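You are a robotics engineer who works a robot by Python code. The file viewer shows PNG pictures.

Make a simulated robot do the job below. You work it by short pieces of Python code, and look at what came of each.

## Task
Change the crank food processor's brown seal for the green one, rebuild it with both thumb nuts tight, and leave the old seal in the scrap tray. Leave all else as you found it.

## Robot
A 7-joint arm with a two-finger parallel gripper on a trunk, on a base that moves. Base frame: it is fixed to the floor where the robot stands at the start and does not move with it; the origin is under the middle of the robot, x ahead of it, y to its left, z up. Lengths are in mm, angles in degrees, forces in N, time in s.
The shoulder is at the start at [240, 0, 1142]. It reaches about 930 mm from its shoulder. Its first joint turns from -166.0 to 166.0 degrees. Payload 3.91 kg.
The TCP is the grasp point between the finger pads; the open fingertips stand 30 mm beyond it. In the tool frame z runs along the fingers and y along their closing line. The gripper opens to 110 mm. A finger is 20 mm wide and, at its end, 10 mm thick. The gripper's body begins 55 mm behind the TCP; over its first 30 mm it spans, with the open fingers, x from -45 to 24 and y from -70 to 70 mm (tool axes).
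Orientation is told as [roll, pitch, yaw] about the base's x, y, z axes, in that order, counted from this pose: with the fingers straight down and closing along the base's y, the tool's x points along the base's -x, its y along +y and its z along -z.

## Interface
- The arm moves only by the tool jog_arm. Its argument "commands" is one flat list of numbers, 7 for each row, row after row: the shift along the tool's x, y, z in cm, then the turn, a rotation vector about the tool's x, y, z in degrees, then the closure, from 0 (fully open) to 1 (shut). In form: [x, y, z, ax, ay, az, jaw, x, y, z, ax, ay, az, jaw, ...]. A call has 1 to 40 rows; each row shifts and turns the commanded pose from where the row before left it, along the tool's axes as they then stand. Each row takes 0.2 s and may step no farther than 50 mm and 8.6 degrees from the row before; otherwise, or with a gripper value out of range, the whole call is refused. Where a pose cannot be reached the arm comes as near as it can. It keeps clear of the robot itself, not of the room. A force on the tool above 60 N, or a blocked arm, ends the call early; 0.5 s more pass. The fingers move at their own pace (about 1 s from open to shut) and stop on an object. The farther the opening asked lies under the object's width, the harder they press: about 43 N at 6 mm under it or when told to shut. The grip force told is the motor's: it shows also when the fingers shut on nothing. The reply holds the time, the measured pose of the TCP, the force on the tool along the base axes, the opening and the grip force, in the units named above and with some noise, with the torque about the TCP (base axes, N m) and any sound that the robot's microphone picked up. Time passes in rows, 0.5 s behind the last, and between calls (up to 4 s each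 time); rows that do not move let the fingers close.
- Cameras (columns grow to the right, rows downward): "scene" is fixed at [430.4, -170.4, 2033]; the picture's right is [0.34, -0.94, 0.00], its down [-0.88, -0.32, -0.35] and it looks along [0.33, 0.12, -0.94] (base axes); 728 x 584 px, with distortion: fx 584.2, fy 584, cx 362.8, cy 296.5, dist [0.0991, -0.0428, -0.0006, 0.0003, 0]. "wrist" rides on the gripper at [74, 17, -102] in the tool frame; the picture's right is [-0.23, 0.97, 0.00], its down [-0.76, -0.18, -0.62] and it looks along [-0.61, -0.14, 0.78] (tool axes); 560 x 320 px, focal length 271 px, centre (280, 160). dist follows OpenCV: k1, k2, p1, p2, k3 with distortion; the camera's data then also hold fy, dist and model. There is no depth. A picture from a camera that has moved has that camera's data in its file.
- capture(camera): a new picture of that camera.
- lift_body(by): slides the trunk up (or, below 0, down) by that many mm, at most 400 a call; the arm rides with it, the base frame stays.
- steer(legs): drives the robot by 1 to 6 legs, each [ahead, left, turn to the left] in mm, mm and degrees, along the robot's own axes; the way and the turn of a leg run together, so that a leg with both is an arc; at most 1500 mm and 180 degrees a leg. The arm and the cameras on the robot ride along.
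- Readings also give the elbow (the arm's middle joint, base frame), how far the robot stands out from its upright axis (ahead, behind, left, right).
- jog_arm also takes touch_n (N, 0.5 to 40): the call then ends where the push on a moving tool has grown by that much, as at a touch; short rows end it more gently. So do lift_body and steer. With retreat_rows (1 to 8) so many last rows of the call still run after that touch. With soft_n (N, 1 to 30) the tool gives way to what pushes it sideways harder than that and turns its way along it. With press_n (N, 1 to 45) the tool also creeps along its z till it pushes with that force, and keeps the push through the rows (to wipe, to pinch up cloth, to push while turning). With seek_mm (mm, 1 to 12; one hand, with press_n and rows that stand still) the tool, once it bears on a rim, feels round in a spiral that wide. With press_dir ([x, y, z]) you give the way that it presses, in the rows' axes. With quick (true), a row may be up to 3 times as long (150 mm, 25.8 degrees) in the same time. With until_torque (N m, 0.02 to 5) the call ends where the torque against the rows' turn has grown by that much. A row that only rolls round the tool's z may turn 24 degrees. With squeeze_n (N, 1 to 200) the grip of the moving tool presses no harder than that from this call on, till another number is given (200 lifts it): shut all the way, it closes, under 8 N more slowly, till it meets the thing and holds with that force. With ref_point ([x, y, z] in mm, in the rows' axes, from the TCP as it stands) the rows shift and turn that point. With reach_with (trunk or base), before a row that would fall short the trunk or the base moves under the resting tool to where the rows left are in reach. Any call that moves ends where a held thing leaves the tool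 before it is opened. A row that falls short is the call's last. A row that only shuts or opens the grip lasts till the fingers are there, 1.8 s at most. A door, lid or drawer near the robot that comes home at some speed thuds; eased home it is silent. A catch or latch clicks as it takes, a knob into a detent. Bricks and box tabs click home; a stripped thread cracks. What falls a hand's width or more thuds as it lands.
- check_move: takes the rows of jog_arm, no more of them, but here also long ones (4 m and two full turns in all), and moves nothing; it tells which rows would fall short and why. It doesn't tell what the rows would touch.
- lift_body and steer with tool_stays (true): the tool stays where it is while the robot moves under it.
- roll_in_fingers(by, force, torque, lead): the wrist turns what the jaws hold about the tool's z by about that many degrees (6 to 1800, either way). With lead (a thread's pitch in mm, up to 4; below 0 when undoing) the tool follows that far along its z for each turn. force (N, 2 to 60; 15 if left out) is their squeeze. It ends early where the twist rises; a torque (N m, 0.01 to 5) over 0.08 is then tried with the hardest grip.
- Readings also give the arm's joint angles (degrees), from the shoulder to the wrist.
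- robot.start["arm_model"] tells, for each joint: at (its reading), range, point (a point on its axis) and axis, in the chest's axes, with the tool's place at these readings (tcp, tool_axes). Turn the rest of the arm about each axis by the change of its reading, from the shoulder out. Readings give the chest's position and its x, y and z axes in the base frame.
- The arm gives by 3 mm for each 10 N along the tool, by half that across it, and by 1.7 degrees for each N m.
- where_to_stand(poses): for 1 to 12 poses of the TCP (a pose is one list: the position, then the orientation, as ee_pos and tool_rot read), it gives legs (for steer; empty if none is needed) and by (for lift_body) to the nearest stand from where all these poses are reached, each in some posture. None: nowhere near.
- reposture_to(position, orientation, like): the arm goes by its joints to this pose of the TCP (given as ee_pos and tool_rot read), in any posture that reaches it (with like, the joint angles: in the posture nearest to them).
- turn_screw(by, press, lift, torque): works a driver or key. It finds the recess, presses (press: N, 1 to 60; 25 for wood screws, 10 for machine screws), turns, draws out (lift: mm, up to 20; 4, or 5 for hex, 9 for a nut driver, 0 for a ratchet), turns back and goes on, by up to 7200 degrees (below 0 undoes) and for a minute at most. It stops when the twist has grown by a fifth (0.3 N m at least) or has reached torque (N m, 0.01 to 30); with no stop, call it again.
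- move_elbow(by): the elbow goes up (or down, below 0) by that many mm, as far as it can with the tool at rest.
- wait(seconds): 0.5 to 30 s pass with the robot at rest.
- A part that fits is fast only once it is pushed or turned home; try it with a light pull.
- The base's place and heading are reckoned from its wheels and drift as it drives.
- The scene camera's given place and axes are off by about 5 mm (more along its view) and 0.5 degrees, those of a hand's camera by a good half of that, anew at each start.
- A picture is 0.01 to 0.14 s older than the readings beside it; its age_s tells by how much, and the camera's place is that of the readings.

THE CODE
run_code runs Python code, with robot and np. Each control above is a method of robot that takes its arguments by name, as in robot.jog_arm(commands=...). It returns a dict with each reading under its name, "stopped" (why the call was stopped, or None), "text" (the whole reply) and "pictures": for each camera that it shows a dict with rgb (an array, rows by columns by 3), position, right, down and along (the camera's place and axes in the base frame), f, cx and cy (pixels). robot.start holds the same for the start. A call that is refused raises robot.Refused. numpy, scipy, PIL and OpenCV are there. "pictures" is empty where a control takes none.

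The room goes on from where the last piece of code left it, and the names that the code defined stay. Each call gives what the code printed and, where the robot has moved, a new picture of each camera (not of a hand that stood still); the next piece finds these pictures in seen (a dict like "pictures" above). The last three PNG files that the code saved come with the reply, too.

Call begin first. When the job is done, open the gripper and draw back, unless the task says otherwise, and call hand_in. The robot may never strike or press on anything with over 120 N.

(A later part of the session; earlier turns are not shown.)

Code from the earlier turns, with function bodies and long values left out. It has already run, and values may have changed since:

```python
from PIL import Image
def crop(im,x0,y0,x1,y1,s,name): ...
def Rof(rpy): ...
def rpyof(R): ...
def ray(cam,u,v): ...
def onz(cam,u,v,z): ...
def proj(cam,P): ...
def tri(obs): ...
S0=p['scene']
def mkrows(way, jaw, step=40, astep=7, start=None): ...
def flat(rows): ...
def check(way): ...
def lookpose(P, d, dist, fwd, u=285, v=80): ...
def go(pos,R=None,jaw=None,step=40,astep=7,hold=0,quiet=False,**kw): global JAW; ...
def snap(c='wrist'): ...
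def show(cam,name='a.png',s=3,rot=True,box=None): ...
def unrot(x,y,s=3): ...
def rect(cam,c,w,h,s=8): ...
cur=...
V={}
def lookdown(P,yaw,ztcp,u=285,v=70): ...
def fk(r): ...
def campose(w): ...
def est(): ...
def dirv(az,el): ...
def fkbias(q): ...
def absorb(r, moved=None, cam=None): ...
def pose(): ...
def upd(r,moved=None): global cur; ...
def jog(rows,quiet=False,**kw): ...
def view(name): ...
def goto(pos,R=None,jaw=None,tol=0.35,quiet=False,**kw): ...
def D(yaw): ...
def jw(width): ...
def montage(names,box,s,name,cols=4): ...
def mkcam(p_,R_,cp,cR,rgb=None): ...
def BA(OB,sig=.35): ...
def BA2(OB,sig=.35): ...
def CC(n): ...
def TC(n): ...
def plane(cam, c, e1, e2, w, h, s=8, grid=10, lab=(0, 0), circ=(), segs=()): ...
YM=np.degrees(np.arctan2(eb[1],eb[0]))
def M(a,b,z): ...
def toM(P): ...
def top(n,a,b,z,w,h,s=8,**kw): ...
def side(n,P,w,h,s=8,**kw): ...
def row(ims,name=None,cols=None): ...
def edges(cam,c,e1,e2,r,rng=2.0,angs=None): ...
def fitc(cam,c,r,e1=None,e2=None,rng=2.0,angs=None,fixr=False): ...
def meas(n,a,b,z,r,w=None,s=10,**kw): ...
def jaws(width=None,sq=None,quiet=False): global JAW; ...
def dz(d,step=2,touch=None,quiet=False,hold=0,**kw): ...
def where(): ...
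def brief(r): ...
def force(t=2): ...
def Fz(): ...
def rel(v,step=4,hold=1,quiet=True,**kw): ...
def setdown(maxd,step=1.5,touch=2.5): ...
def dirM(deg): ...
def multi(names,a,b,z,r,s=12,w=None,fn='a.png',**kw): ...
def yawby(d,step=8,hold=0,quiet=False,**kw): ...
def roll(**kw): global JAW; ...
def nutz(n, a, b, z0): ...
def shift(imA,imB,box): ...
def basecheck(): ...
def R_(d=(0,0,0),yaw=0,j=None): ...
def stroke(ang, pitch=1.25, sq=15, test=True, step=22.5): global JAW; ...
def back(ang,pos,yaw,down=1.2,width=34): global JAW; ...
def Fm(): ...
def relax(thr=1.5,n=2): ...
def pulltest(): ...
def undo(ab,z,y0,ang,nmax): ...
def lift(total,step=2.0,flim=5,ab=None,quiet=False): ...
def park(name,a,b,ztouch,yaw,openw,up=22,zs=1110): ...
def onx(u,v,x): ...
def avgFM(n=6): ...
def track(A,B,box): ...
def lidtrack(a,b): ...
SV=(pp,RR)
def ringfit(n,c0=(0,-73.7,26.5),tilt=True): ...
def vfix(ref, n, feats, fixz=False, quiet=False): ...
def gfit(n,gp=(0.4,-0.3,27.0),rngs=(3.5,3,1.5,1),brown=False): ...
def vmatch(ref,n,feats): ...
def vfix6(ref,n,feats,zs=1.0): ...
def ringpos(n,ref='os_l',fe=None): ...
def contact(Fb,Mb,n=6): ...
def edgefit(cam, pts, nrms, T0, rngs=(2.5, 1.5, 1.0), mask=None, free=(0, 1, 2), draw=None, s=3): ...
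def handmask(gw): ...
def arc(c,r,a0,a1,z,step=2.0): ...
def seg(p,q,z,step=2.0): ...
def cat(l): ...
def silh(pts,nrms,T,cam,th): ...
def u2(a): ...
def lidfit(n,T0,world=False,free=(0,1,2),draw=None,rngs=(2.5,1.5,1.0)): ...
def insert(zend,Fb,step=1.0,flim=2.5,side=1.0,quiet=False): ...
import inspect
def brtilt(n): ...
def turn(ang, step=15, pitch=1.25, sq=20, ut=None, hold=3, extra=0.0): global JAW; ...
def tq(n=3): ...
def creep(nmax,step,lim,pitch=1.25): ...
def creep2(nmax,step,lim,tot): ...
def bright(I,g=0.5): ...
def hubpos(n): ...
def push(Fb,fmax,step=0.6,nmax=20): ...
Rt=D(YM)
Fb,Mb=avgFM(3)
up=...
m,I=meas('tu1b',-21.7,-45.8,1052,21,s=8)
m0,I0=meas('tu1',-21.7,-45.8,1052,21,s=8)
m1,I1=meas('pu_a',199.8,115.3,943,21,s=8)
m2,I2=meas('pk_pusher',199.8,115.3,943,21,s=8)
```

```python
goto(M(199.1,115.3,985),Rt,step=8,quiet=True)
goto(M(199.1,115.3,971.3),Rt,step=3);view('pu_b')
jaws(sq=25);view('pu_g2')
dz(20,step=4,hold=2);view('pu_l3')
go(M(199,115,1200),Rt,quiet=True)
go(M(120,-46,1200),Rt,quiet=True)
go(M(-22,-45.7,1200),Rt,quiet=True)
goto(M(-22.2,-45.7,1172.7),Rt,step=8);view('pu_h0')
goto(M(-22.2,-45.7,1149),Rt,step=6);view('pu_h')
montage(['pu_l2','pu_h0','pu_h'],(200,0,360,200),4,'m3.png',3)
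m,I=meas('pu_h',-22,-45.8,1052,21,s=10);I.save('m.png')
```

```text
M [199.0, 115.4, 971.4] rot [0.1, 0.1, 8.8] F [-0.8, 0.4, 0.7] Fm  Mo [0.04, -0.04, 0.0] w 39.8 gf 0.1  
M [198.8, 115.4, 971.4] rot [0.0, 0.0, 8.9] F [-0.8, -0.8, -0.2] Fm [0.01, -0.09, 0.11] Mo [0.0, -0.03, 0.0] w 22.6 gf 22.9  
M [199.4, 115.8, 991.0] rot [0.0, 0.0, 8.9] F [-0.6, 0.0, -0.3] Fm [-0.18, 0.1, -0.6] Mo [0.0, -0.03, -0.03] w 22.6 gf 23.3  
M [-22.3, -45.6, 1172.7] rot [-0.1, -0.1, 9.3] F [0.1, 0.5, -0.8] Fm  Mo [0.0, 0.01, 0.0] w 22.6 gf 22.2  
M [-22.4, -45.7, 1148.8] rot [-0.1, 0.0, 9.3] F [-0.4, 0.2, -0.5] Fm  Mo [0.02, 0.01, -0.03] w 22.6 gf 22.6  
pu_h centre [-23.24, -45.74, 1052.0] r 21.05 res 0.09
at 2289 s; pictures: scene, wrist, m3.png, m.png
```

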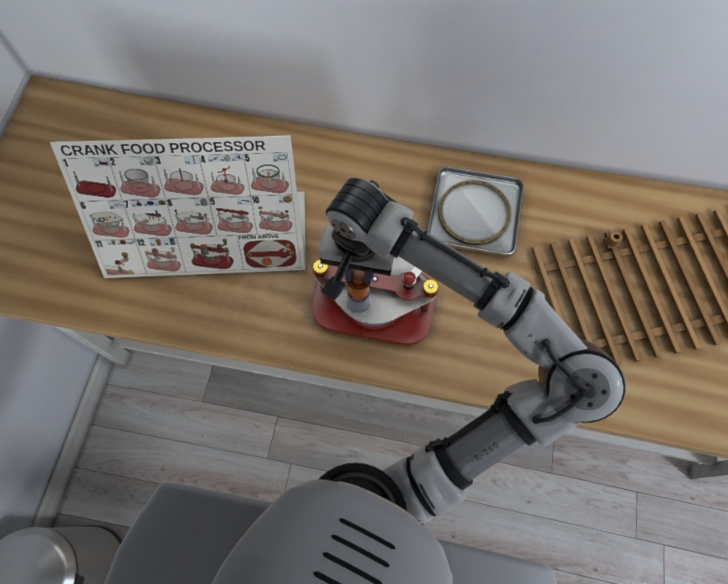

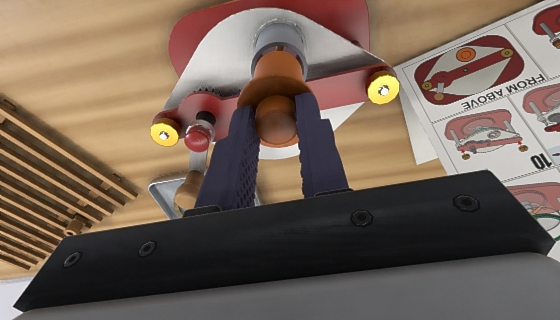

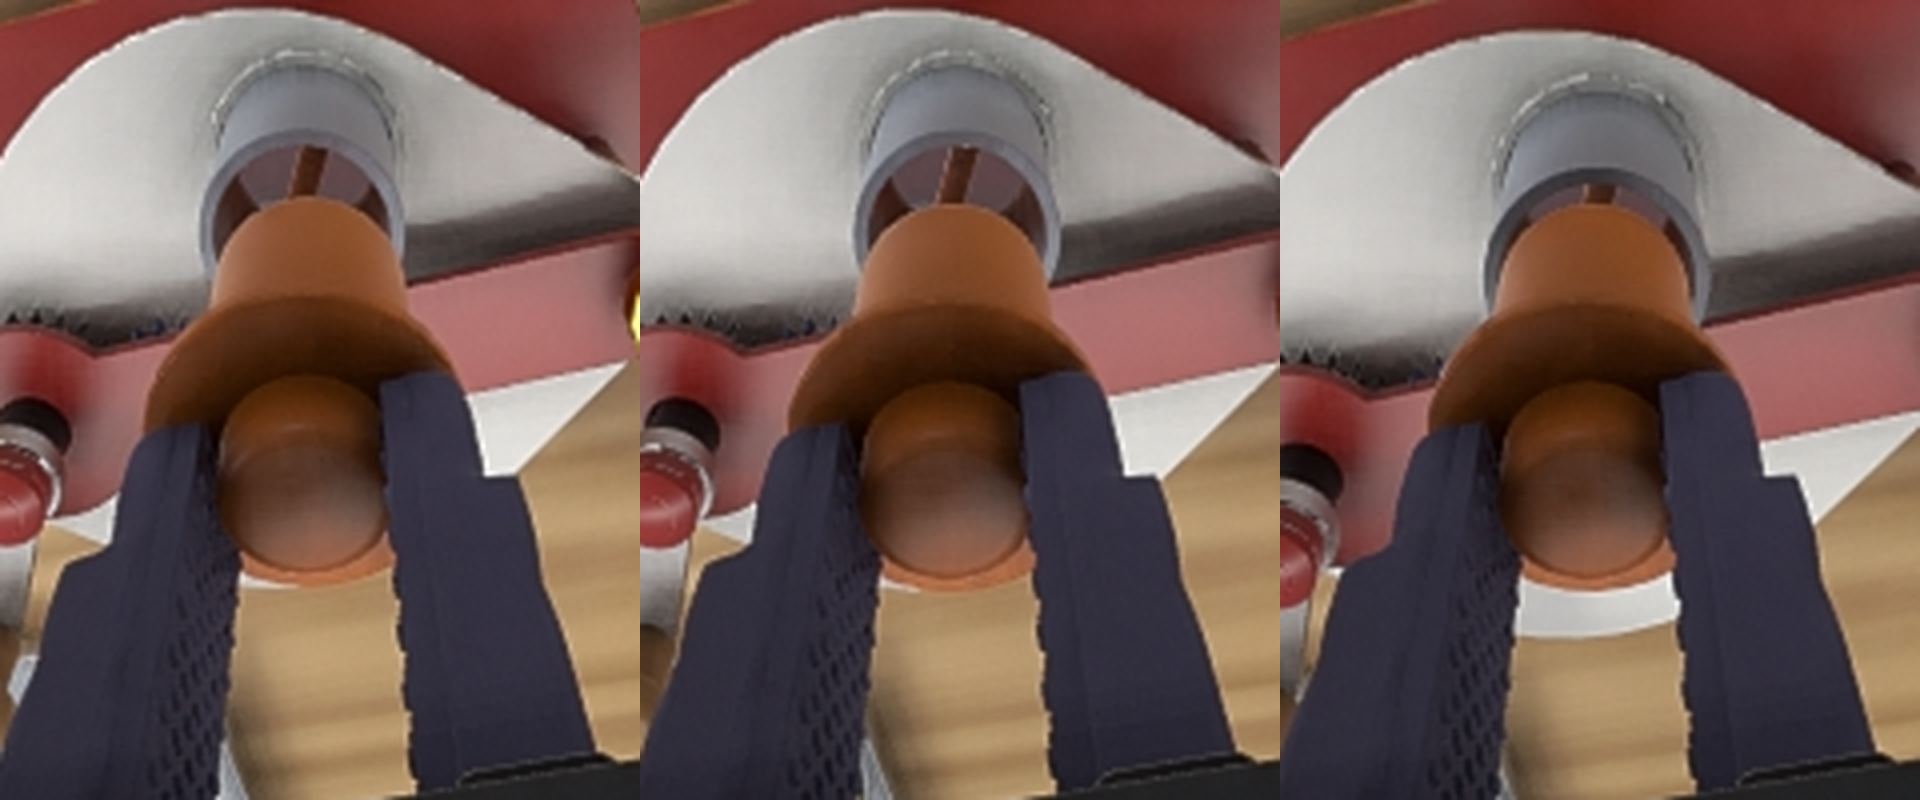

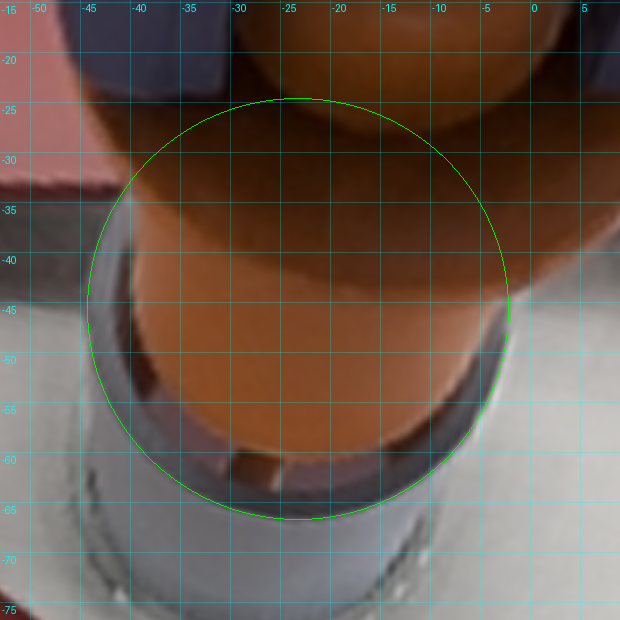

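```python
rel((-0.3,-0.3,-2),hold=2)
Fb,Mb=avgFM(2)
ok=insert(1138,Fb,step=1.3,flim=1.2,side=0.8);view('pu_i')
if ok: ok=insert(1096,Fb,step=6,flim=1.5,side=0.8)
if ok: ok=insert(1085,Fb,step=1,flim=1.2,side=1.0)
view('pu_j')
montage(['pu_g','pu_i','pu_j'],(200,0,360,200),4,'m3.png',3)
```

```text
[-22.7, -46.1, 1145.7] [-0.1, 0.0, 9.3] dF [-0.1, -0.2, -0.3] M [0.0, -0.01, -0.05]  
   [-23.0, -46.2, 1144.3] [-0.1, 0.0, 9.3] dF [0.1, -0.2, -0.5] M [-0.02, -0.02, 0.01]  
   [-23.0, -46.1, 1143.1] [-0.1, 0.0, 9.3] dF [0.1, -0.0, 0.0] M [0.0, 0.02, -0.02]  
   [-23.1, -46.0, 1141.8] [-0.1, 0.0, 9.3] dF [0.1, -0.2, -0.2] M [0.01, 0.0, 0.03]  
   [-23.2, -46.0, 1140.6] [-0.1, 0.0, 9.3] dF [-0.1, 0.2, -0.2] M [0.01, -0.01, -0.03]  
   [-23.3, -45.9, 1139.5] [-0.1, 0.0, 9.3] dF [-0.1, 0.2, -0.3] M [0.01, -0.01, 0.01]  
   [-22.8, -46.0, 1138.0] [-0.1, 0.0, 9.3] dF [-0.1, -0.2, -0.2] M [-0.01, 0.01, 0.02]  
   [-22.8, -46.0, 1136.7] [-0.1, 0.0, 9.3] dF [-0.1, 0.1, -0.2] M [-0.03, 0.01, -0.02]  
   [-23.1, -46.1, 1130.7] [-0.1, 0.0, 9.3] dF [-0.1, -0.2, -0.6] M [0.01, 0.0, -0.01]  
   [-23.1, -46.1, 1124.5] [-0.1, 0.0, 9.3] dF [0.0, -0.0, -0.2] M [0.01, 0.01, 0.05]  
   [-22.9, -46.3, 1118.7] [-0.1, 0.0, 9.3] dF [0.3, 0.0, 0.0] M [0.02, -0.01, -0.03]  
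   [-22.9, -46.3, 1113.1] [-0.1, 0.0, 9.3] dF [0.0, 0.1, -0.3] M [-0.02, 0.02, 0.03]  
   [-22.8, -46.3, 1106.9] [-0.1, 0.0, 9.3] dF [0.0, -0.2, -0.2] M [0.02, -0.03, 0.01]  
   [-22.8, -46.4, 1100.9] [-0.1, 0.0, 9.3] dF [0.1, -0.2, -0.2] M [-0.02, -0.03, -0.02]  
   [-23.2, -46.3, 1094.5] [-0.2, 0.0, 9.3] dF [0.6, -0.2, 0.1] M [-0.01, -0.01, -0.01]  
   [-23.5, -46.2, 1093.4] [-0.1, 0.0, 9.3] dF [0.1, -0.1, -0.1] M [-0.02, -0.02, 0.0]  
   [-23.7, -46.0, 1092.6] [-0.1, 0.0, 9.3] dF [0.2, -0.1, -0.3] M [-0.04, 0.0, 0.01]  
   [-23.7, -46.1, 1091.5] [-0.1, 0.0, 9.3] dF [0.3, 0.1, -0.4] M [0.0, 0.01, 0.0]  
   [-23.7, -46.1, 1090.5] [-0.1, 0.0, 9.3] dF [0.1, -0.1, -0.3] M [0.0, 0.0, -0.02]  
   [-23.7, -46.0, 1089.6] [-0.1, 0.0, 9.3] dF [-0.2, 0.1, -0.2] M [-0.03, 0.01, -0.01]  
   [-23.8, -46.0, 1088.8] [-0.2, 0.0, 9.3] dF [0.2, -0.0, 0.6] M [0.02, -0.06, 0.0]  
   [-23.8, -45.9, 1088.2] [-0.2, -0.1, 9.3] dF [0.1, 0.4, 2.4] M [-0.06, -0.04, 0.01]
at 2315 s; pictures: scene, wrist, m3.png
```

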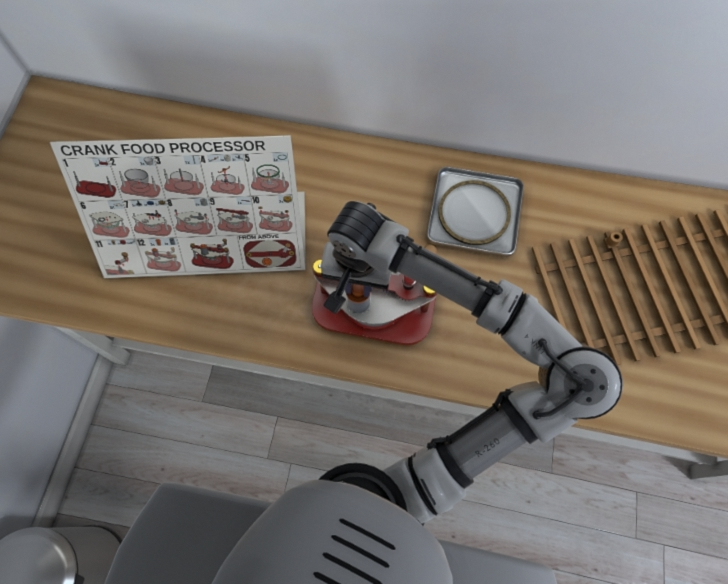

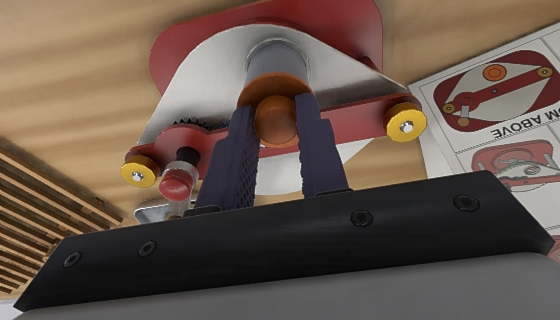

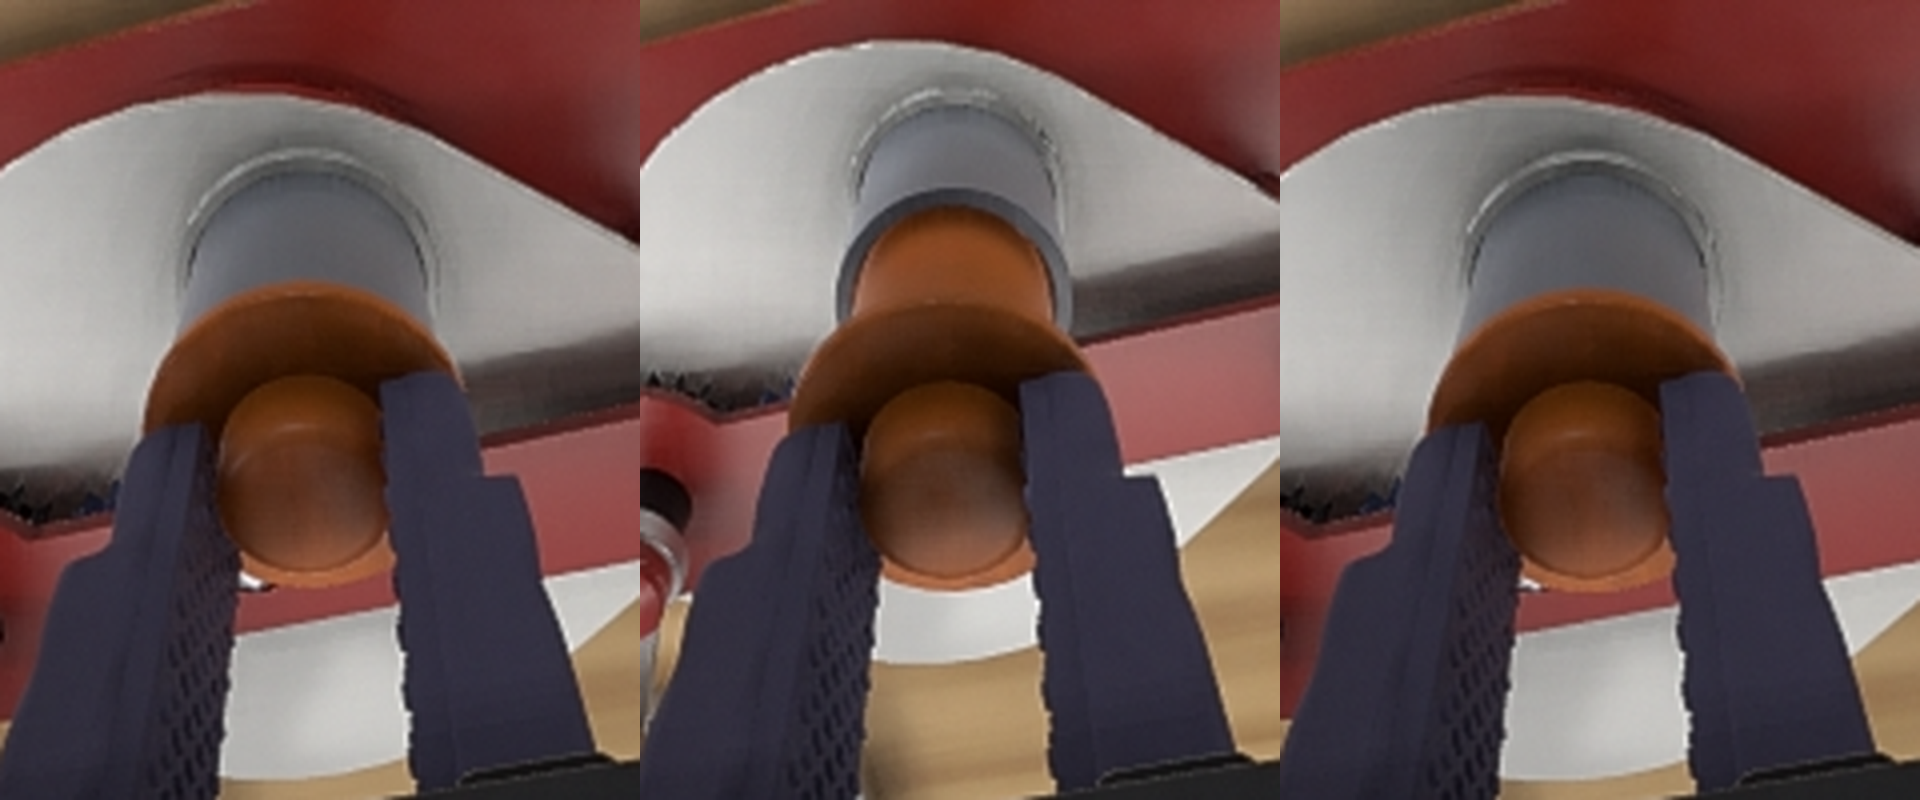

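```python
dz(0.5,hold=1,quiet=True)
jaws(42)
dz(90,step=10,hold=1);view('fin_top')
print('SV',np.round(toM(SV[0]),1),np.round(SV[1],2))
for n in ['rf','r','t9','t189']: print(n,np.round(toM(V[n]['p']),1),V[n]['rot'],V[n]['gw'],V[n]['q'],'cam',np.round(toM(CC(n)['position']),0))
print([k for k in V])
montage(['rf','r','t9','t189'],(0,0,560,320),1,'m.png',2)
```

```text
M [-23.2, -46.0, 1088.7] rot [-0.1, 0.0, 9.3] F [-0.5, -0.1, 0.3] Fm [-0.03, -0.11, 0.14] Mo [-0.01, -0.02, 0.02] w 42.2 gf 0.1  
M [-21.8, -46.3, 1178.7] rot [-0.1, 0.0, 9.3] F [0.4, 0.1, 0.2] Fm  Mo [-0.02, 0.01, 0.05] w 42.2 gf 0.1  
SV [ 130.8  -91.2 1040.8] [[-0.29 -0.89  0.35]
 [-0.49  0.45  0.74]
 [-0.82  0.05 -0.57]]
rf [ 146.5  -84.3 1051. ] [  4.6 -55.4  55.4] 110.0 [113.6, 92.3, -87.3, 137.7, 127.7, -43.3, -39.9] cam [ 230. -179. 1051.]
r [ 192.     7.4 1057.6] [  4.7 -53.3  99.5] 110.0 [81.2, 88.9, -82.1, 94.5, 142.4, -89.3, -76.1] cam [ 318.   -2. 1062.]
t9 [  15.7  -16.  1170.9] [ 0.  -0.1  8.9] 110.0 [55.7, 110.1, -66.7, 110.8, 117.7, -103.0, 62.4] cam [  -3.  -88. 1273.]
t189 [  11.7   21.  1171.2] [   0.     0.  -171.1] 110.0 [50.3, 108.0, -67.9, 103.5, 113.5, -106.0, -120.0] cam [  31.   92. 1274.]
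['v0', 't9', 't99', 't189', 'x', 'r', 'rf', 'cL1140_-81', 'cL1140_-21', 'cL1140_39', 'cL1140_99', 'cL1140_159', 'cL1140_219', 'cL1075_219', 'cL1075_159', 'cL1075_99', 'cL1075_39', 'cL1075_-21', 'cL1075_-81', 'area', 'area2', 'green', 'pu1', 'pu2', 'pu_g', 'pu_l', 'pu_l2', 'pk_pusher', 'tu1', 'tu_g', 'tu_l', 'pk_tube', 'cap1', 'cap2', 'cap3', 'cap_g', 'cap_l', 'cap_l2', 'pk_cap', 'cr1', 'cr2', 'cr3', 'cr_g', 'cr_l', 'cr_l2', 'pk_crank', 'sh1', 'nL1', 'a1', 'crs', 'nL0', 'nL2', 'nL_g', 'nL_t', 'nL_a', 'nL_b', 'nL_c', 'nL_d', 'nL_e', 'nL_f', 'nL_h', 'pk_nutL', 'nR0', 'nR1', 'nR2', 'nR_g', 'nR_e', 'nR_h', 'pk_nutR', 'br0', 'br1', 'br2', 'br3', 'br_g', 'br_l', 'br_l2', 'br_l3', 'br_h', 'pk_bridge', 'g0', 'g1', 'g2', 'sR0', 'sR_g', 'sR_l', 'spR_h', 'pk_spR', 'sL0', 'sL_g', 'sL_l', 'spL_h', 'pk_spL', 'p0', 'p1', 'p_g', 'p_l', 'p_l2', 'pin_h', 'pk_pin', 'col0', 'col1', 'col2', 'ld0', 'ld_g', 'ld_l', 'ld_l2', 'ld_l3', 'ld_l4', 'ld_m', 'ld_m2', 'ld_d', 'pk_lid', 'bw0', 'bw1', 'bw2', 'sv_old', 'os0', 'os_g', 'os_l', 'os_m', 'os_t', 'os_d', 'gs0', 'gs1', 'gs2', 'gs3', 'gs_g', 'gs_l', 'gs_a', 'gs_a2', 'gs_b', 'gs_c', 'gs_d', 'gs_e', 'gs_f', 'gs_r', 'bw_g', 'sv_new', 'ld_p', 'ld2_g', 'ld2_l', 'ld2_a', 'ld2_b', 'ld2_c', 'ld2_d', 'lid_dn', 'lid_rel', 'col1b', 'g1b', 'p00b', 'p0b', 'pin_a', 'pin_g', 'pin_l', 'pin_i', 'pin_j', 'pin_done', 'spR_a', 'spR_l', 'spR_i', 'spR_j', 'spR_done', 'spL_a', 'spL_l', 'spL_i', 'spL_j', 'spL_done', 'pre_br', 'br_a', 'br_g2', 'br_l4', 'br_m3', 'br_m2', 'br_m2b', 'br_t', 'br_rel', 'br1b', 'br0b', 'br2b', 'nutL_a', 'nutL_l', 'nutL_f', 'nutL_h', 'nutL_i', 'nutL_t1', 'nutL_t2', 'nutL_t3', 'nutL_c1', 'nutL_t4', 'nutL_t5', 'nutL_t6', 'nutL_done', 'nutR_a', 'nutR_l', 'nutR_f', 'nutR_h', 'nutR_i', 'nutR_t1', 'nutR_t2', 'nutR_t3', 'nutR_t4', 'nutR_done', 'sh_b', 'sh1b',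 'crk_a', 'crk_b', 'crk_g', 'crk_l', 'crk_h0', 'crk_h', 'crk_i', 'cr1b', 'cap_a', 'cap_b', 'cap_g2', 'cap_l3', 'cap_h0', 'cap_h', 'cap_i', 'cap_j', 'cap_pull', 'cap_k', 'cap_rel', 'tube_a', 'tube_g', 'tube_l', 'tube_h', 'tube_h2', 'tube_i', 'tube_pull', 'tube_k', 'tu1b', 'pu_a', 'pu_b', 'pu_g2', 'pu_l3', 'pu_h0', 'pu_h', 'pu_i', 'pu_j', 'fin_top']
at 2319 s; pictures: scene, wrist, m.png
```

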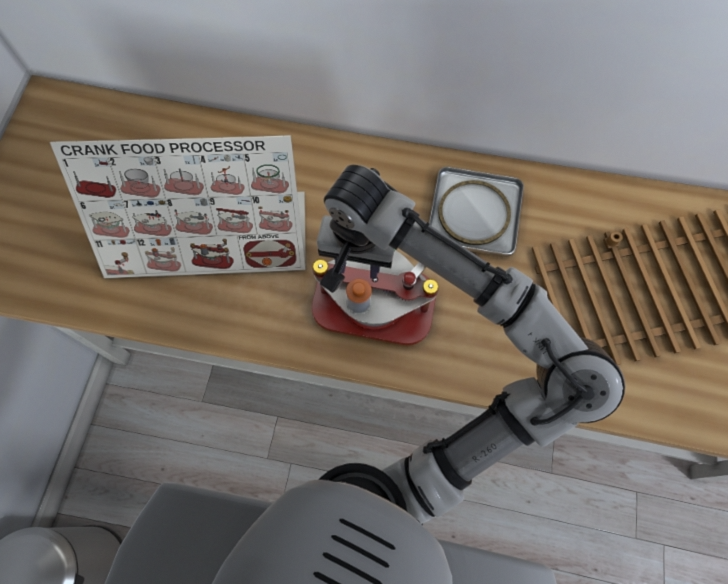

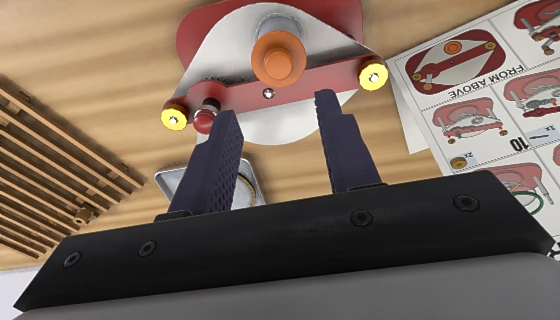

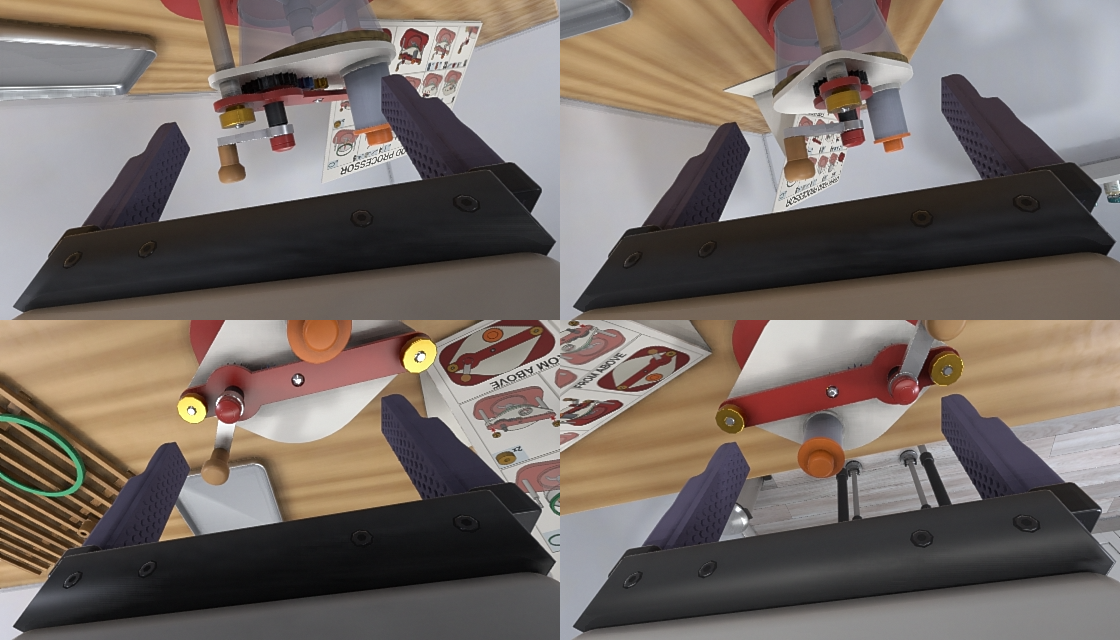

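```python
goto(V['t9']['p'],V['t9']['R'],jaw=0.0,quiet=True);view('t9b')
go(M(190,-130,1190),D(YM+46),quiet=True)
go(M(190,-130,1150),V['rf']['R'],quiet=True)
go(M(175,-115,1075),V['rf']['R'],step=25,quiet=True)
goto(V['rf']['p'],V['rf']['R'],step=10);view('rfb')
def crop(n,box,s,rot=True):
    I=Image.fromarray(V[n]['rgb']).crop(box);I=I.resize((int(I.size[0]*s),int(I.size[1]*s)),Image.LANCZOS);return I.rotate(180) if rot else I
row([crop(n,(190,0,420,195),4) for n in ['rf','rfb']],'m.png')
row([crop(n,(150,0,460,200),3) for n in ['t9','t9b']],'m2.png')
```

```text
M [146.7, -84.2, 1050.7] rot [4.6, -55.3, 55.6] F [0.5, 0.2, 0.2] Fm  Mo [-0.03, 0.03, 0.02] w 109.7 gf 0.1
at 2330 s; pictures: scene, wrist, m.png, m2.png
```

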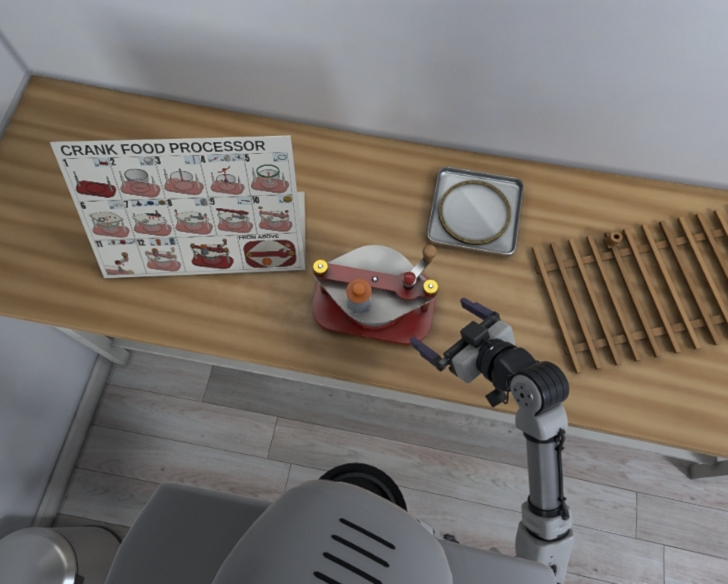

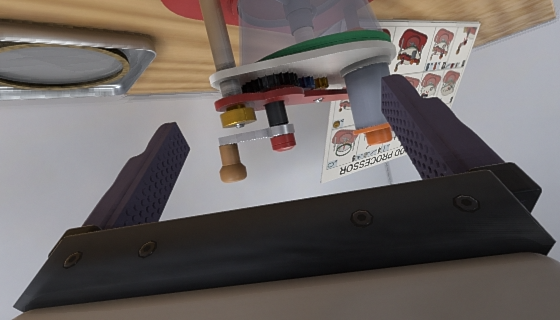

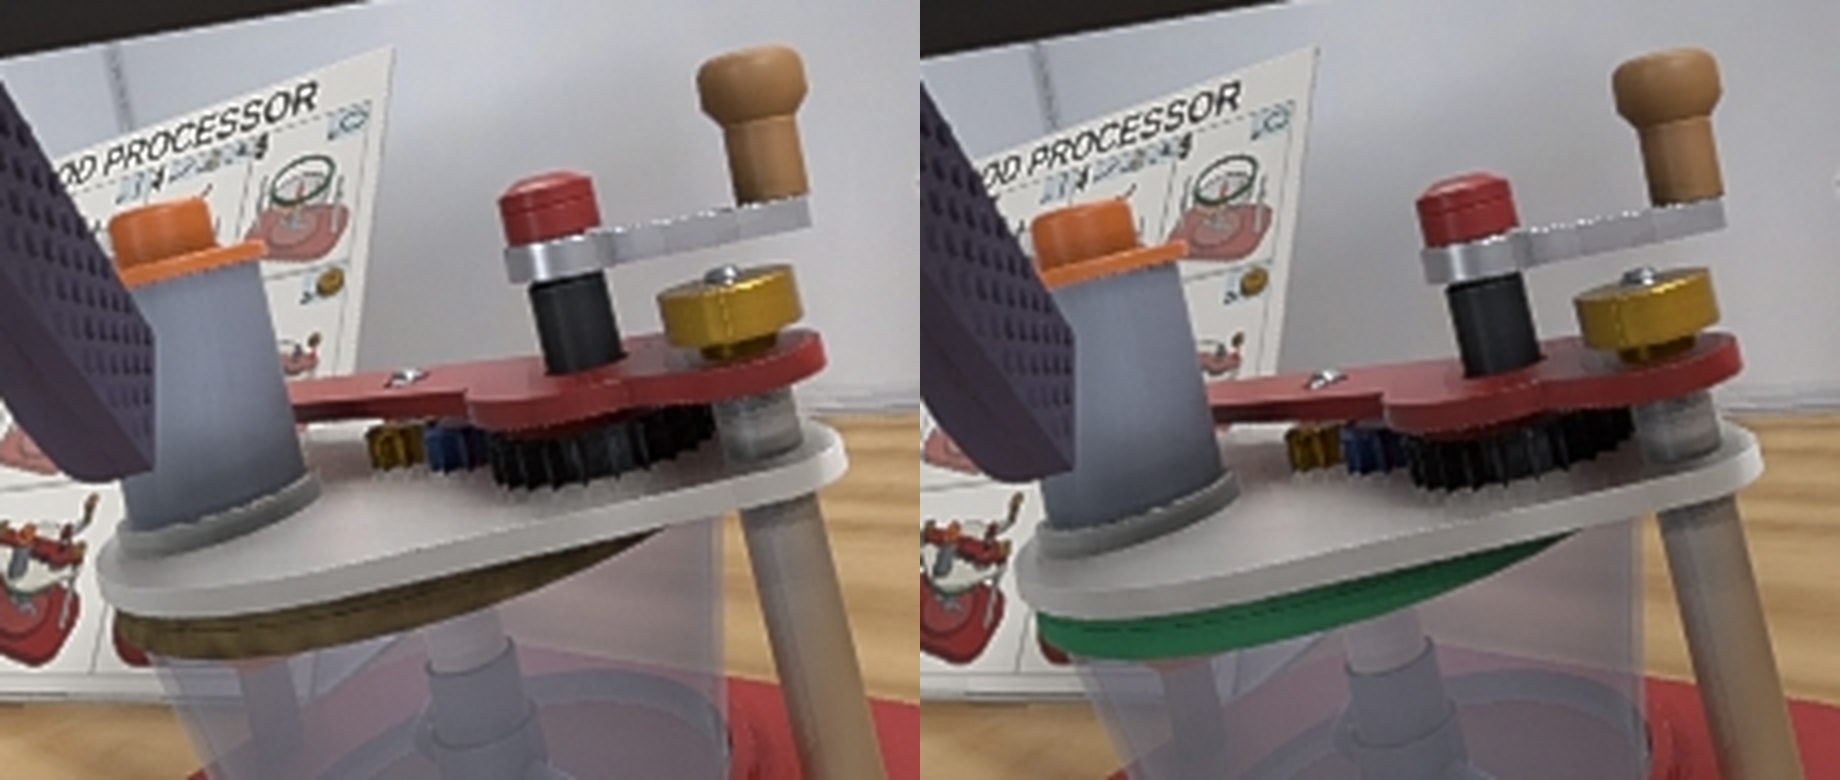

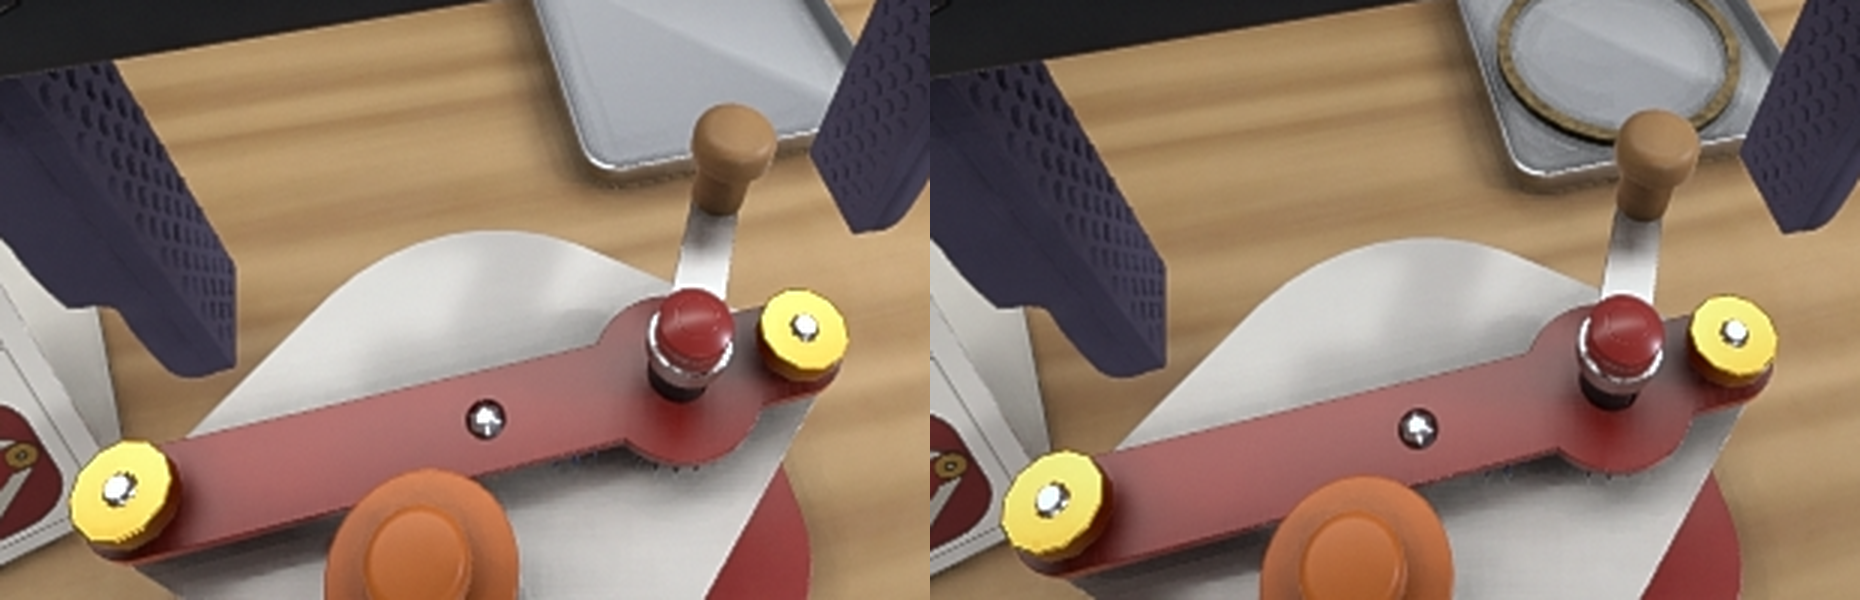

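```python
go(M(185,-125,1090),V['rf']['R'],step=25,quiet=True)
go(M(200,-140,1200),V['rf']['R'],quiet=True)
go(M(230,-150,1230),D(YM+30),quiet=True)
print(brief(cur),cur['joint angles'])
r=robot.wait(seconds=3);upd(r,np.zeros(3));print(r.get('heard'))
s=snap('scene');basecheck()
A=Image.fromarray(S0['rgb']).crop((30,110,728,420));B=Image.fromarray(s['rgb']).crop((30,110,728,420))
row([I.resize((1745,775),Image.LANCZOS) for I in (A,B)],'m.png',1)
```

```text
M [229.3, -147.8, 1230.5] rot [0.1, 0.1, 39.0] F [-0.4, -0.4, 0.2] Fm  Mo [-0.01, 0.01, 0.02] w 109.7 gf 0.1   [99.4, 111.4, -53.3, 116.9, 127.9, -109.4, 1.2]
None
base shift L ([-0.4, -0.1], 0.999) R ([-0.12, -0.24], 1.0)
at 2337 s; pictures: scene, wrist, m.png
```

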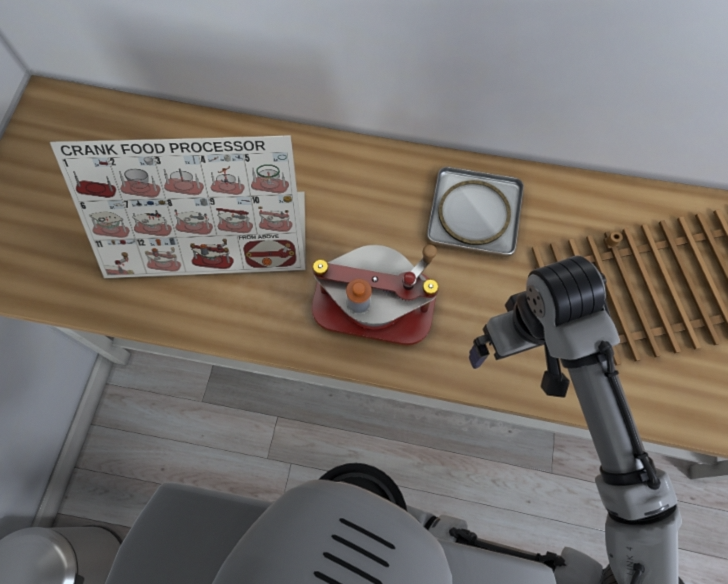

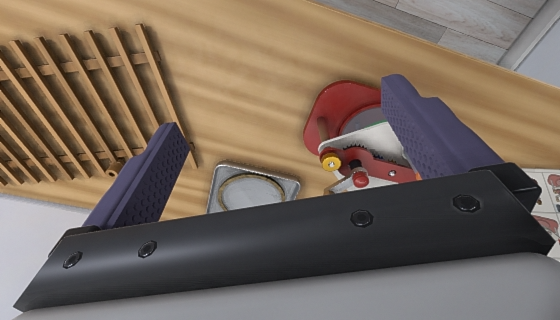

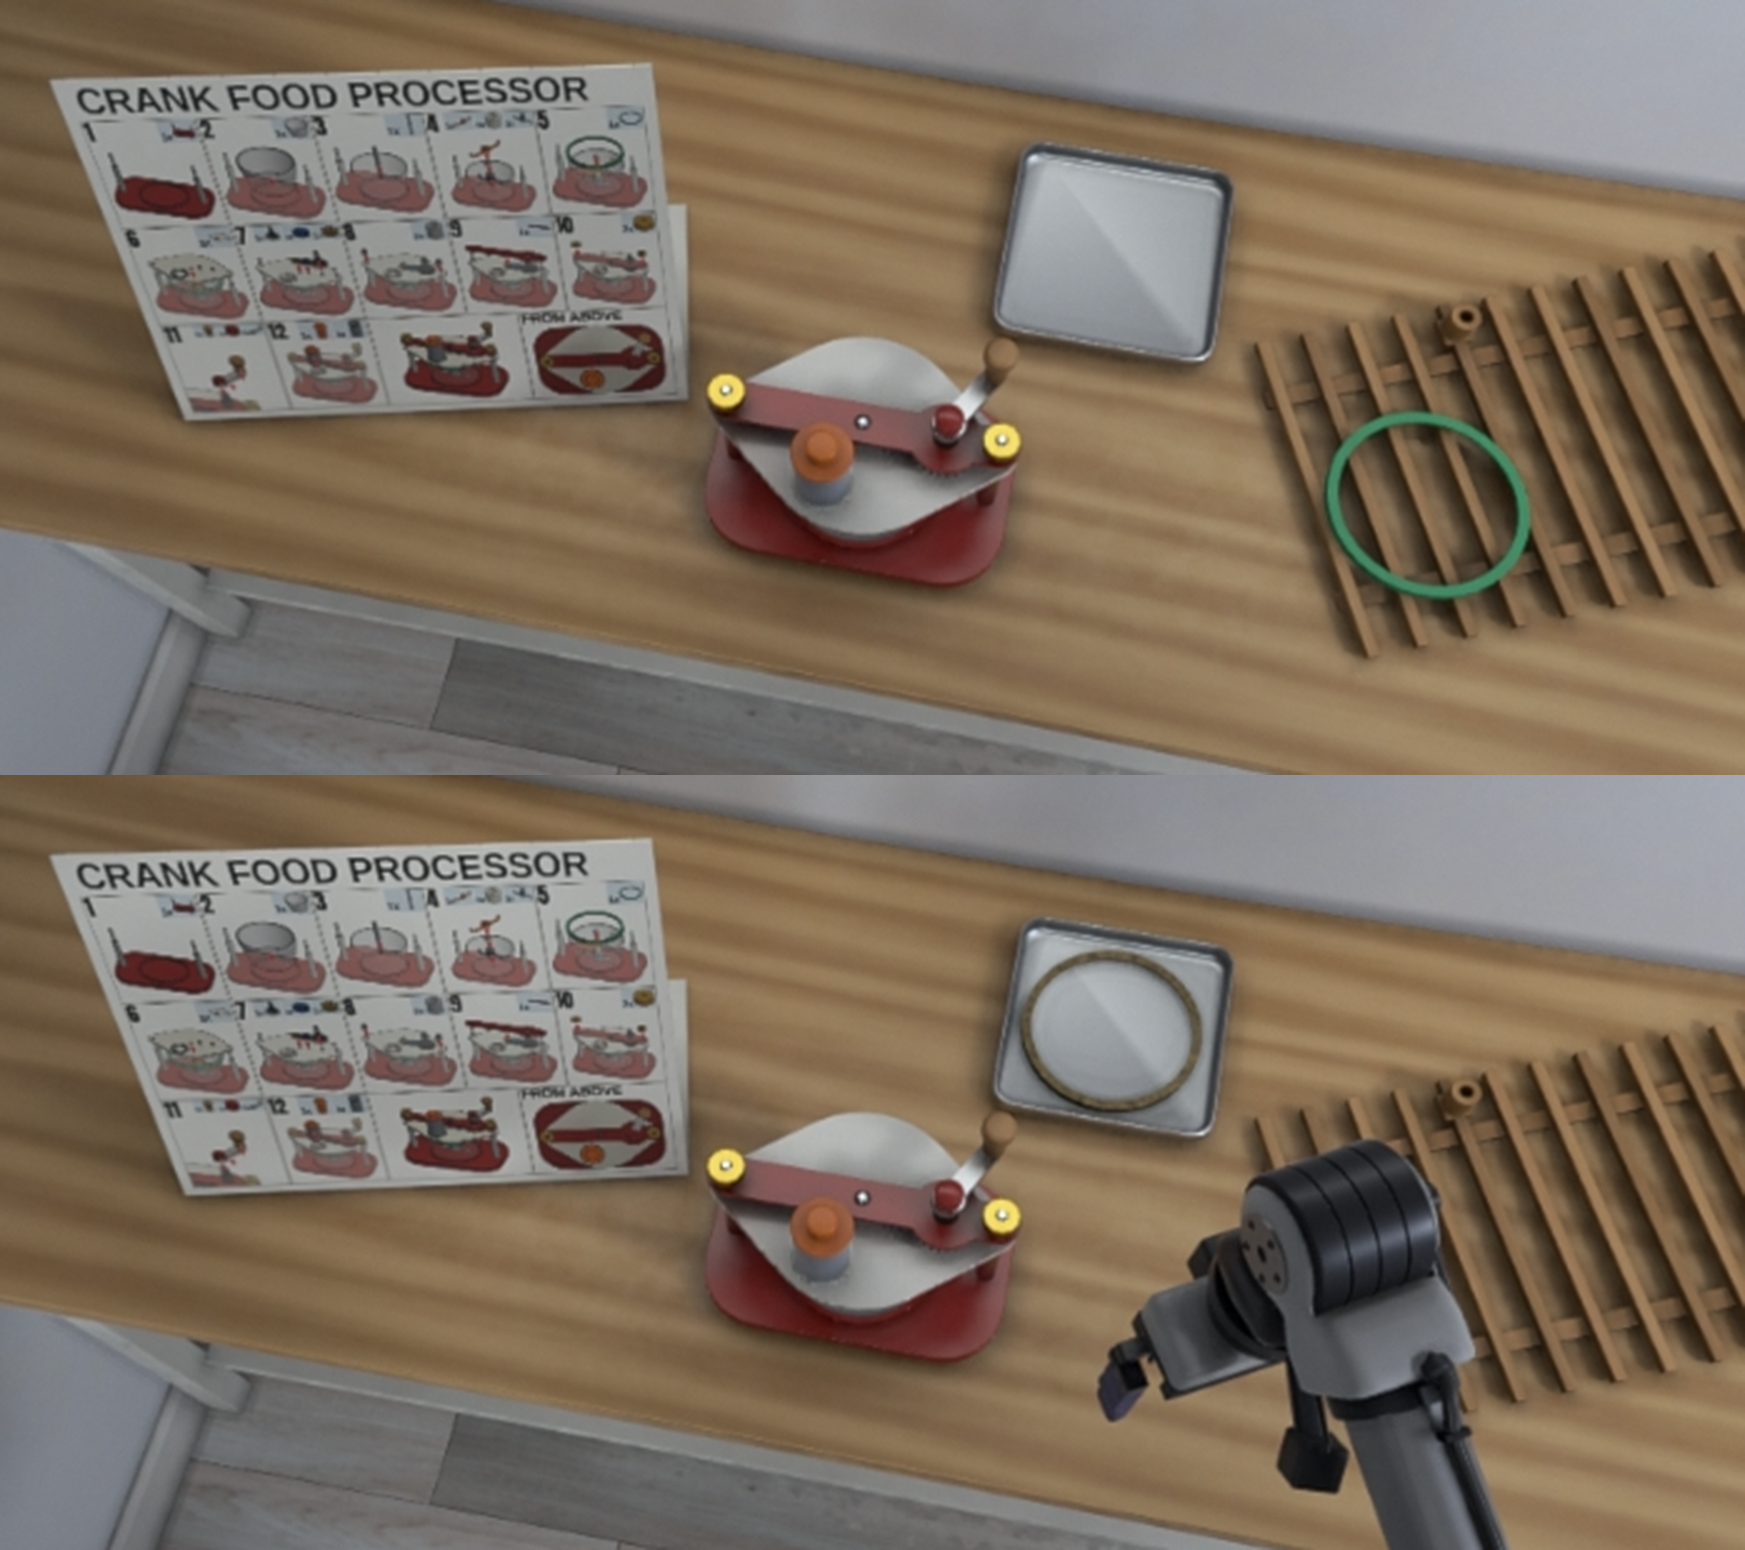

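Request:
hand_in()

```text
Handed in.
```

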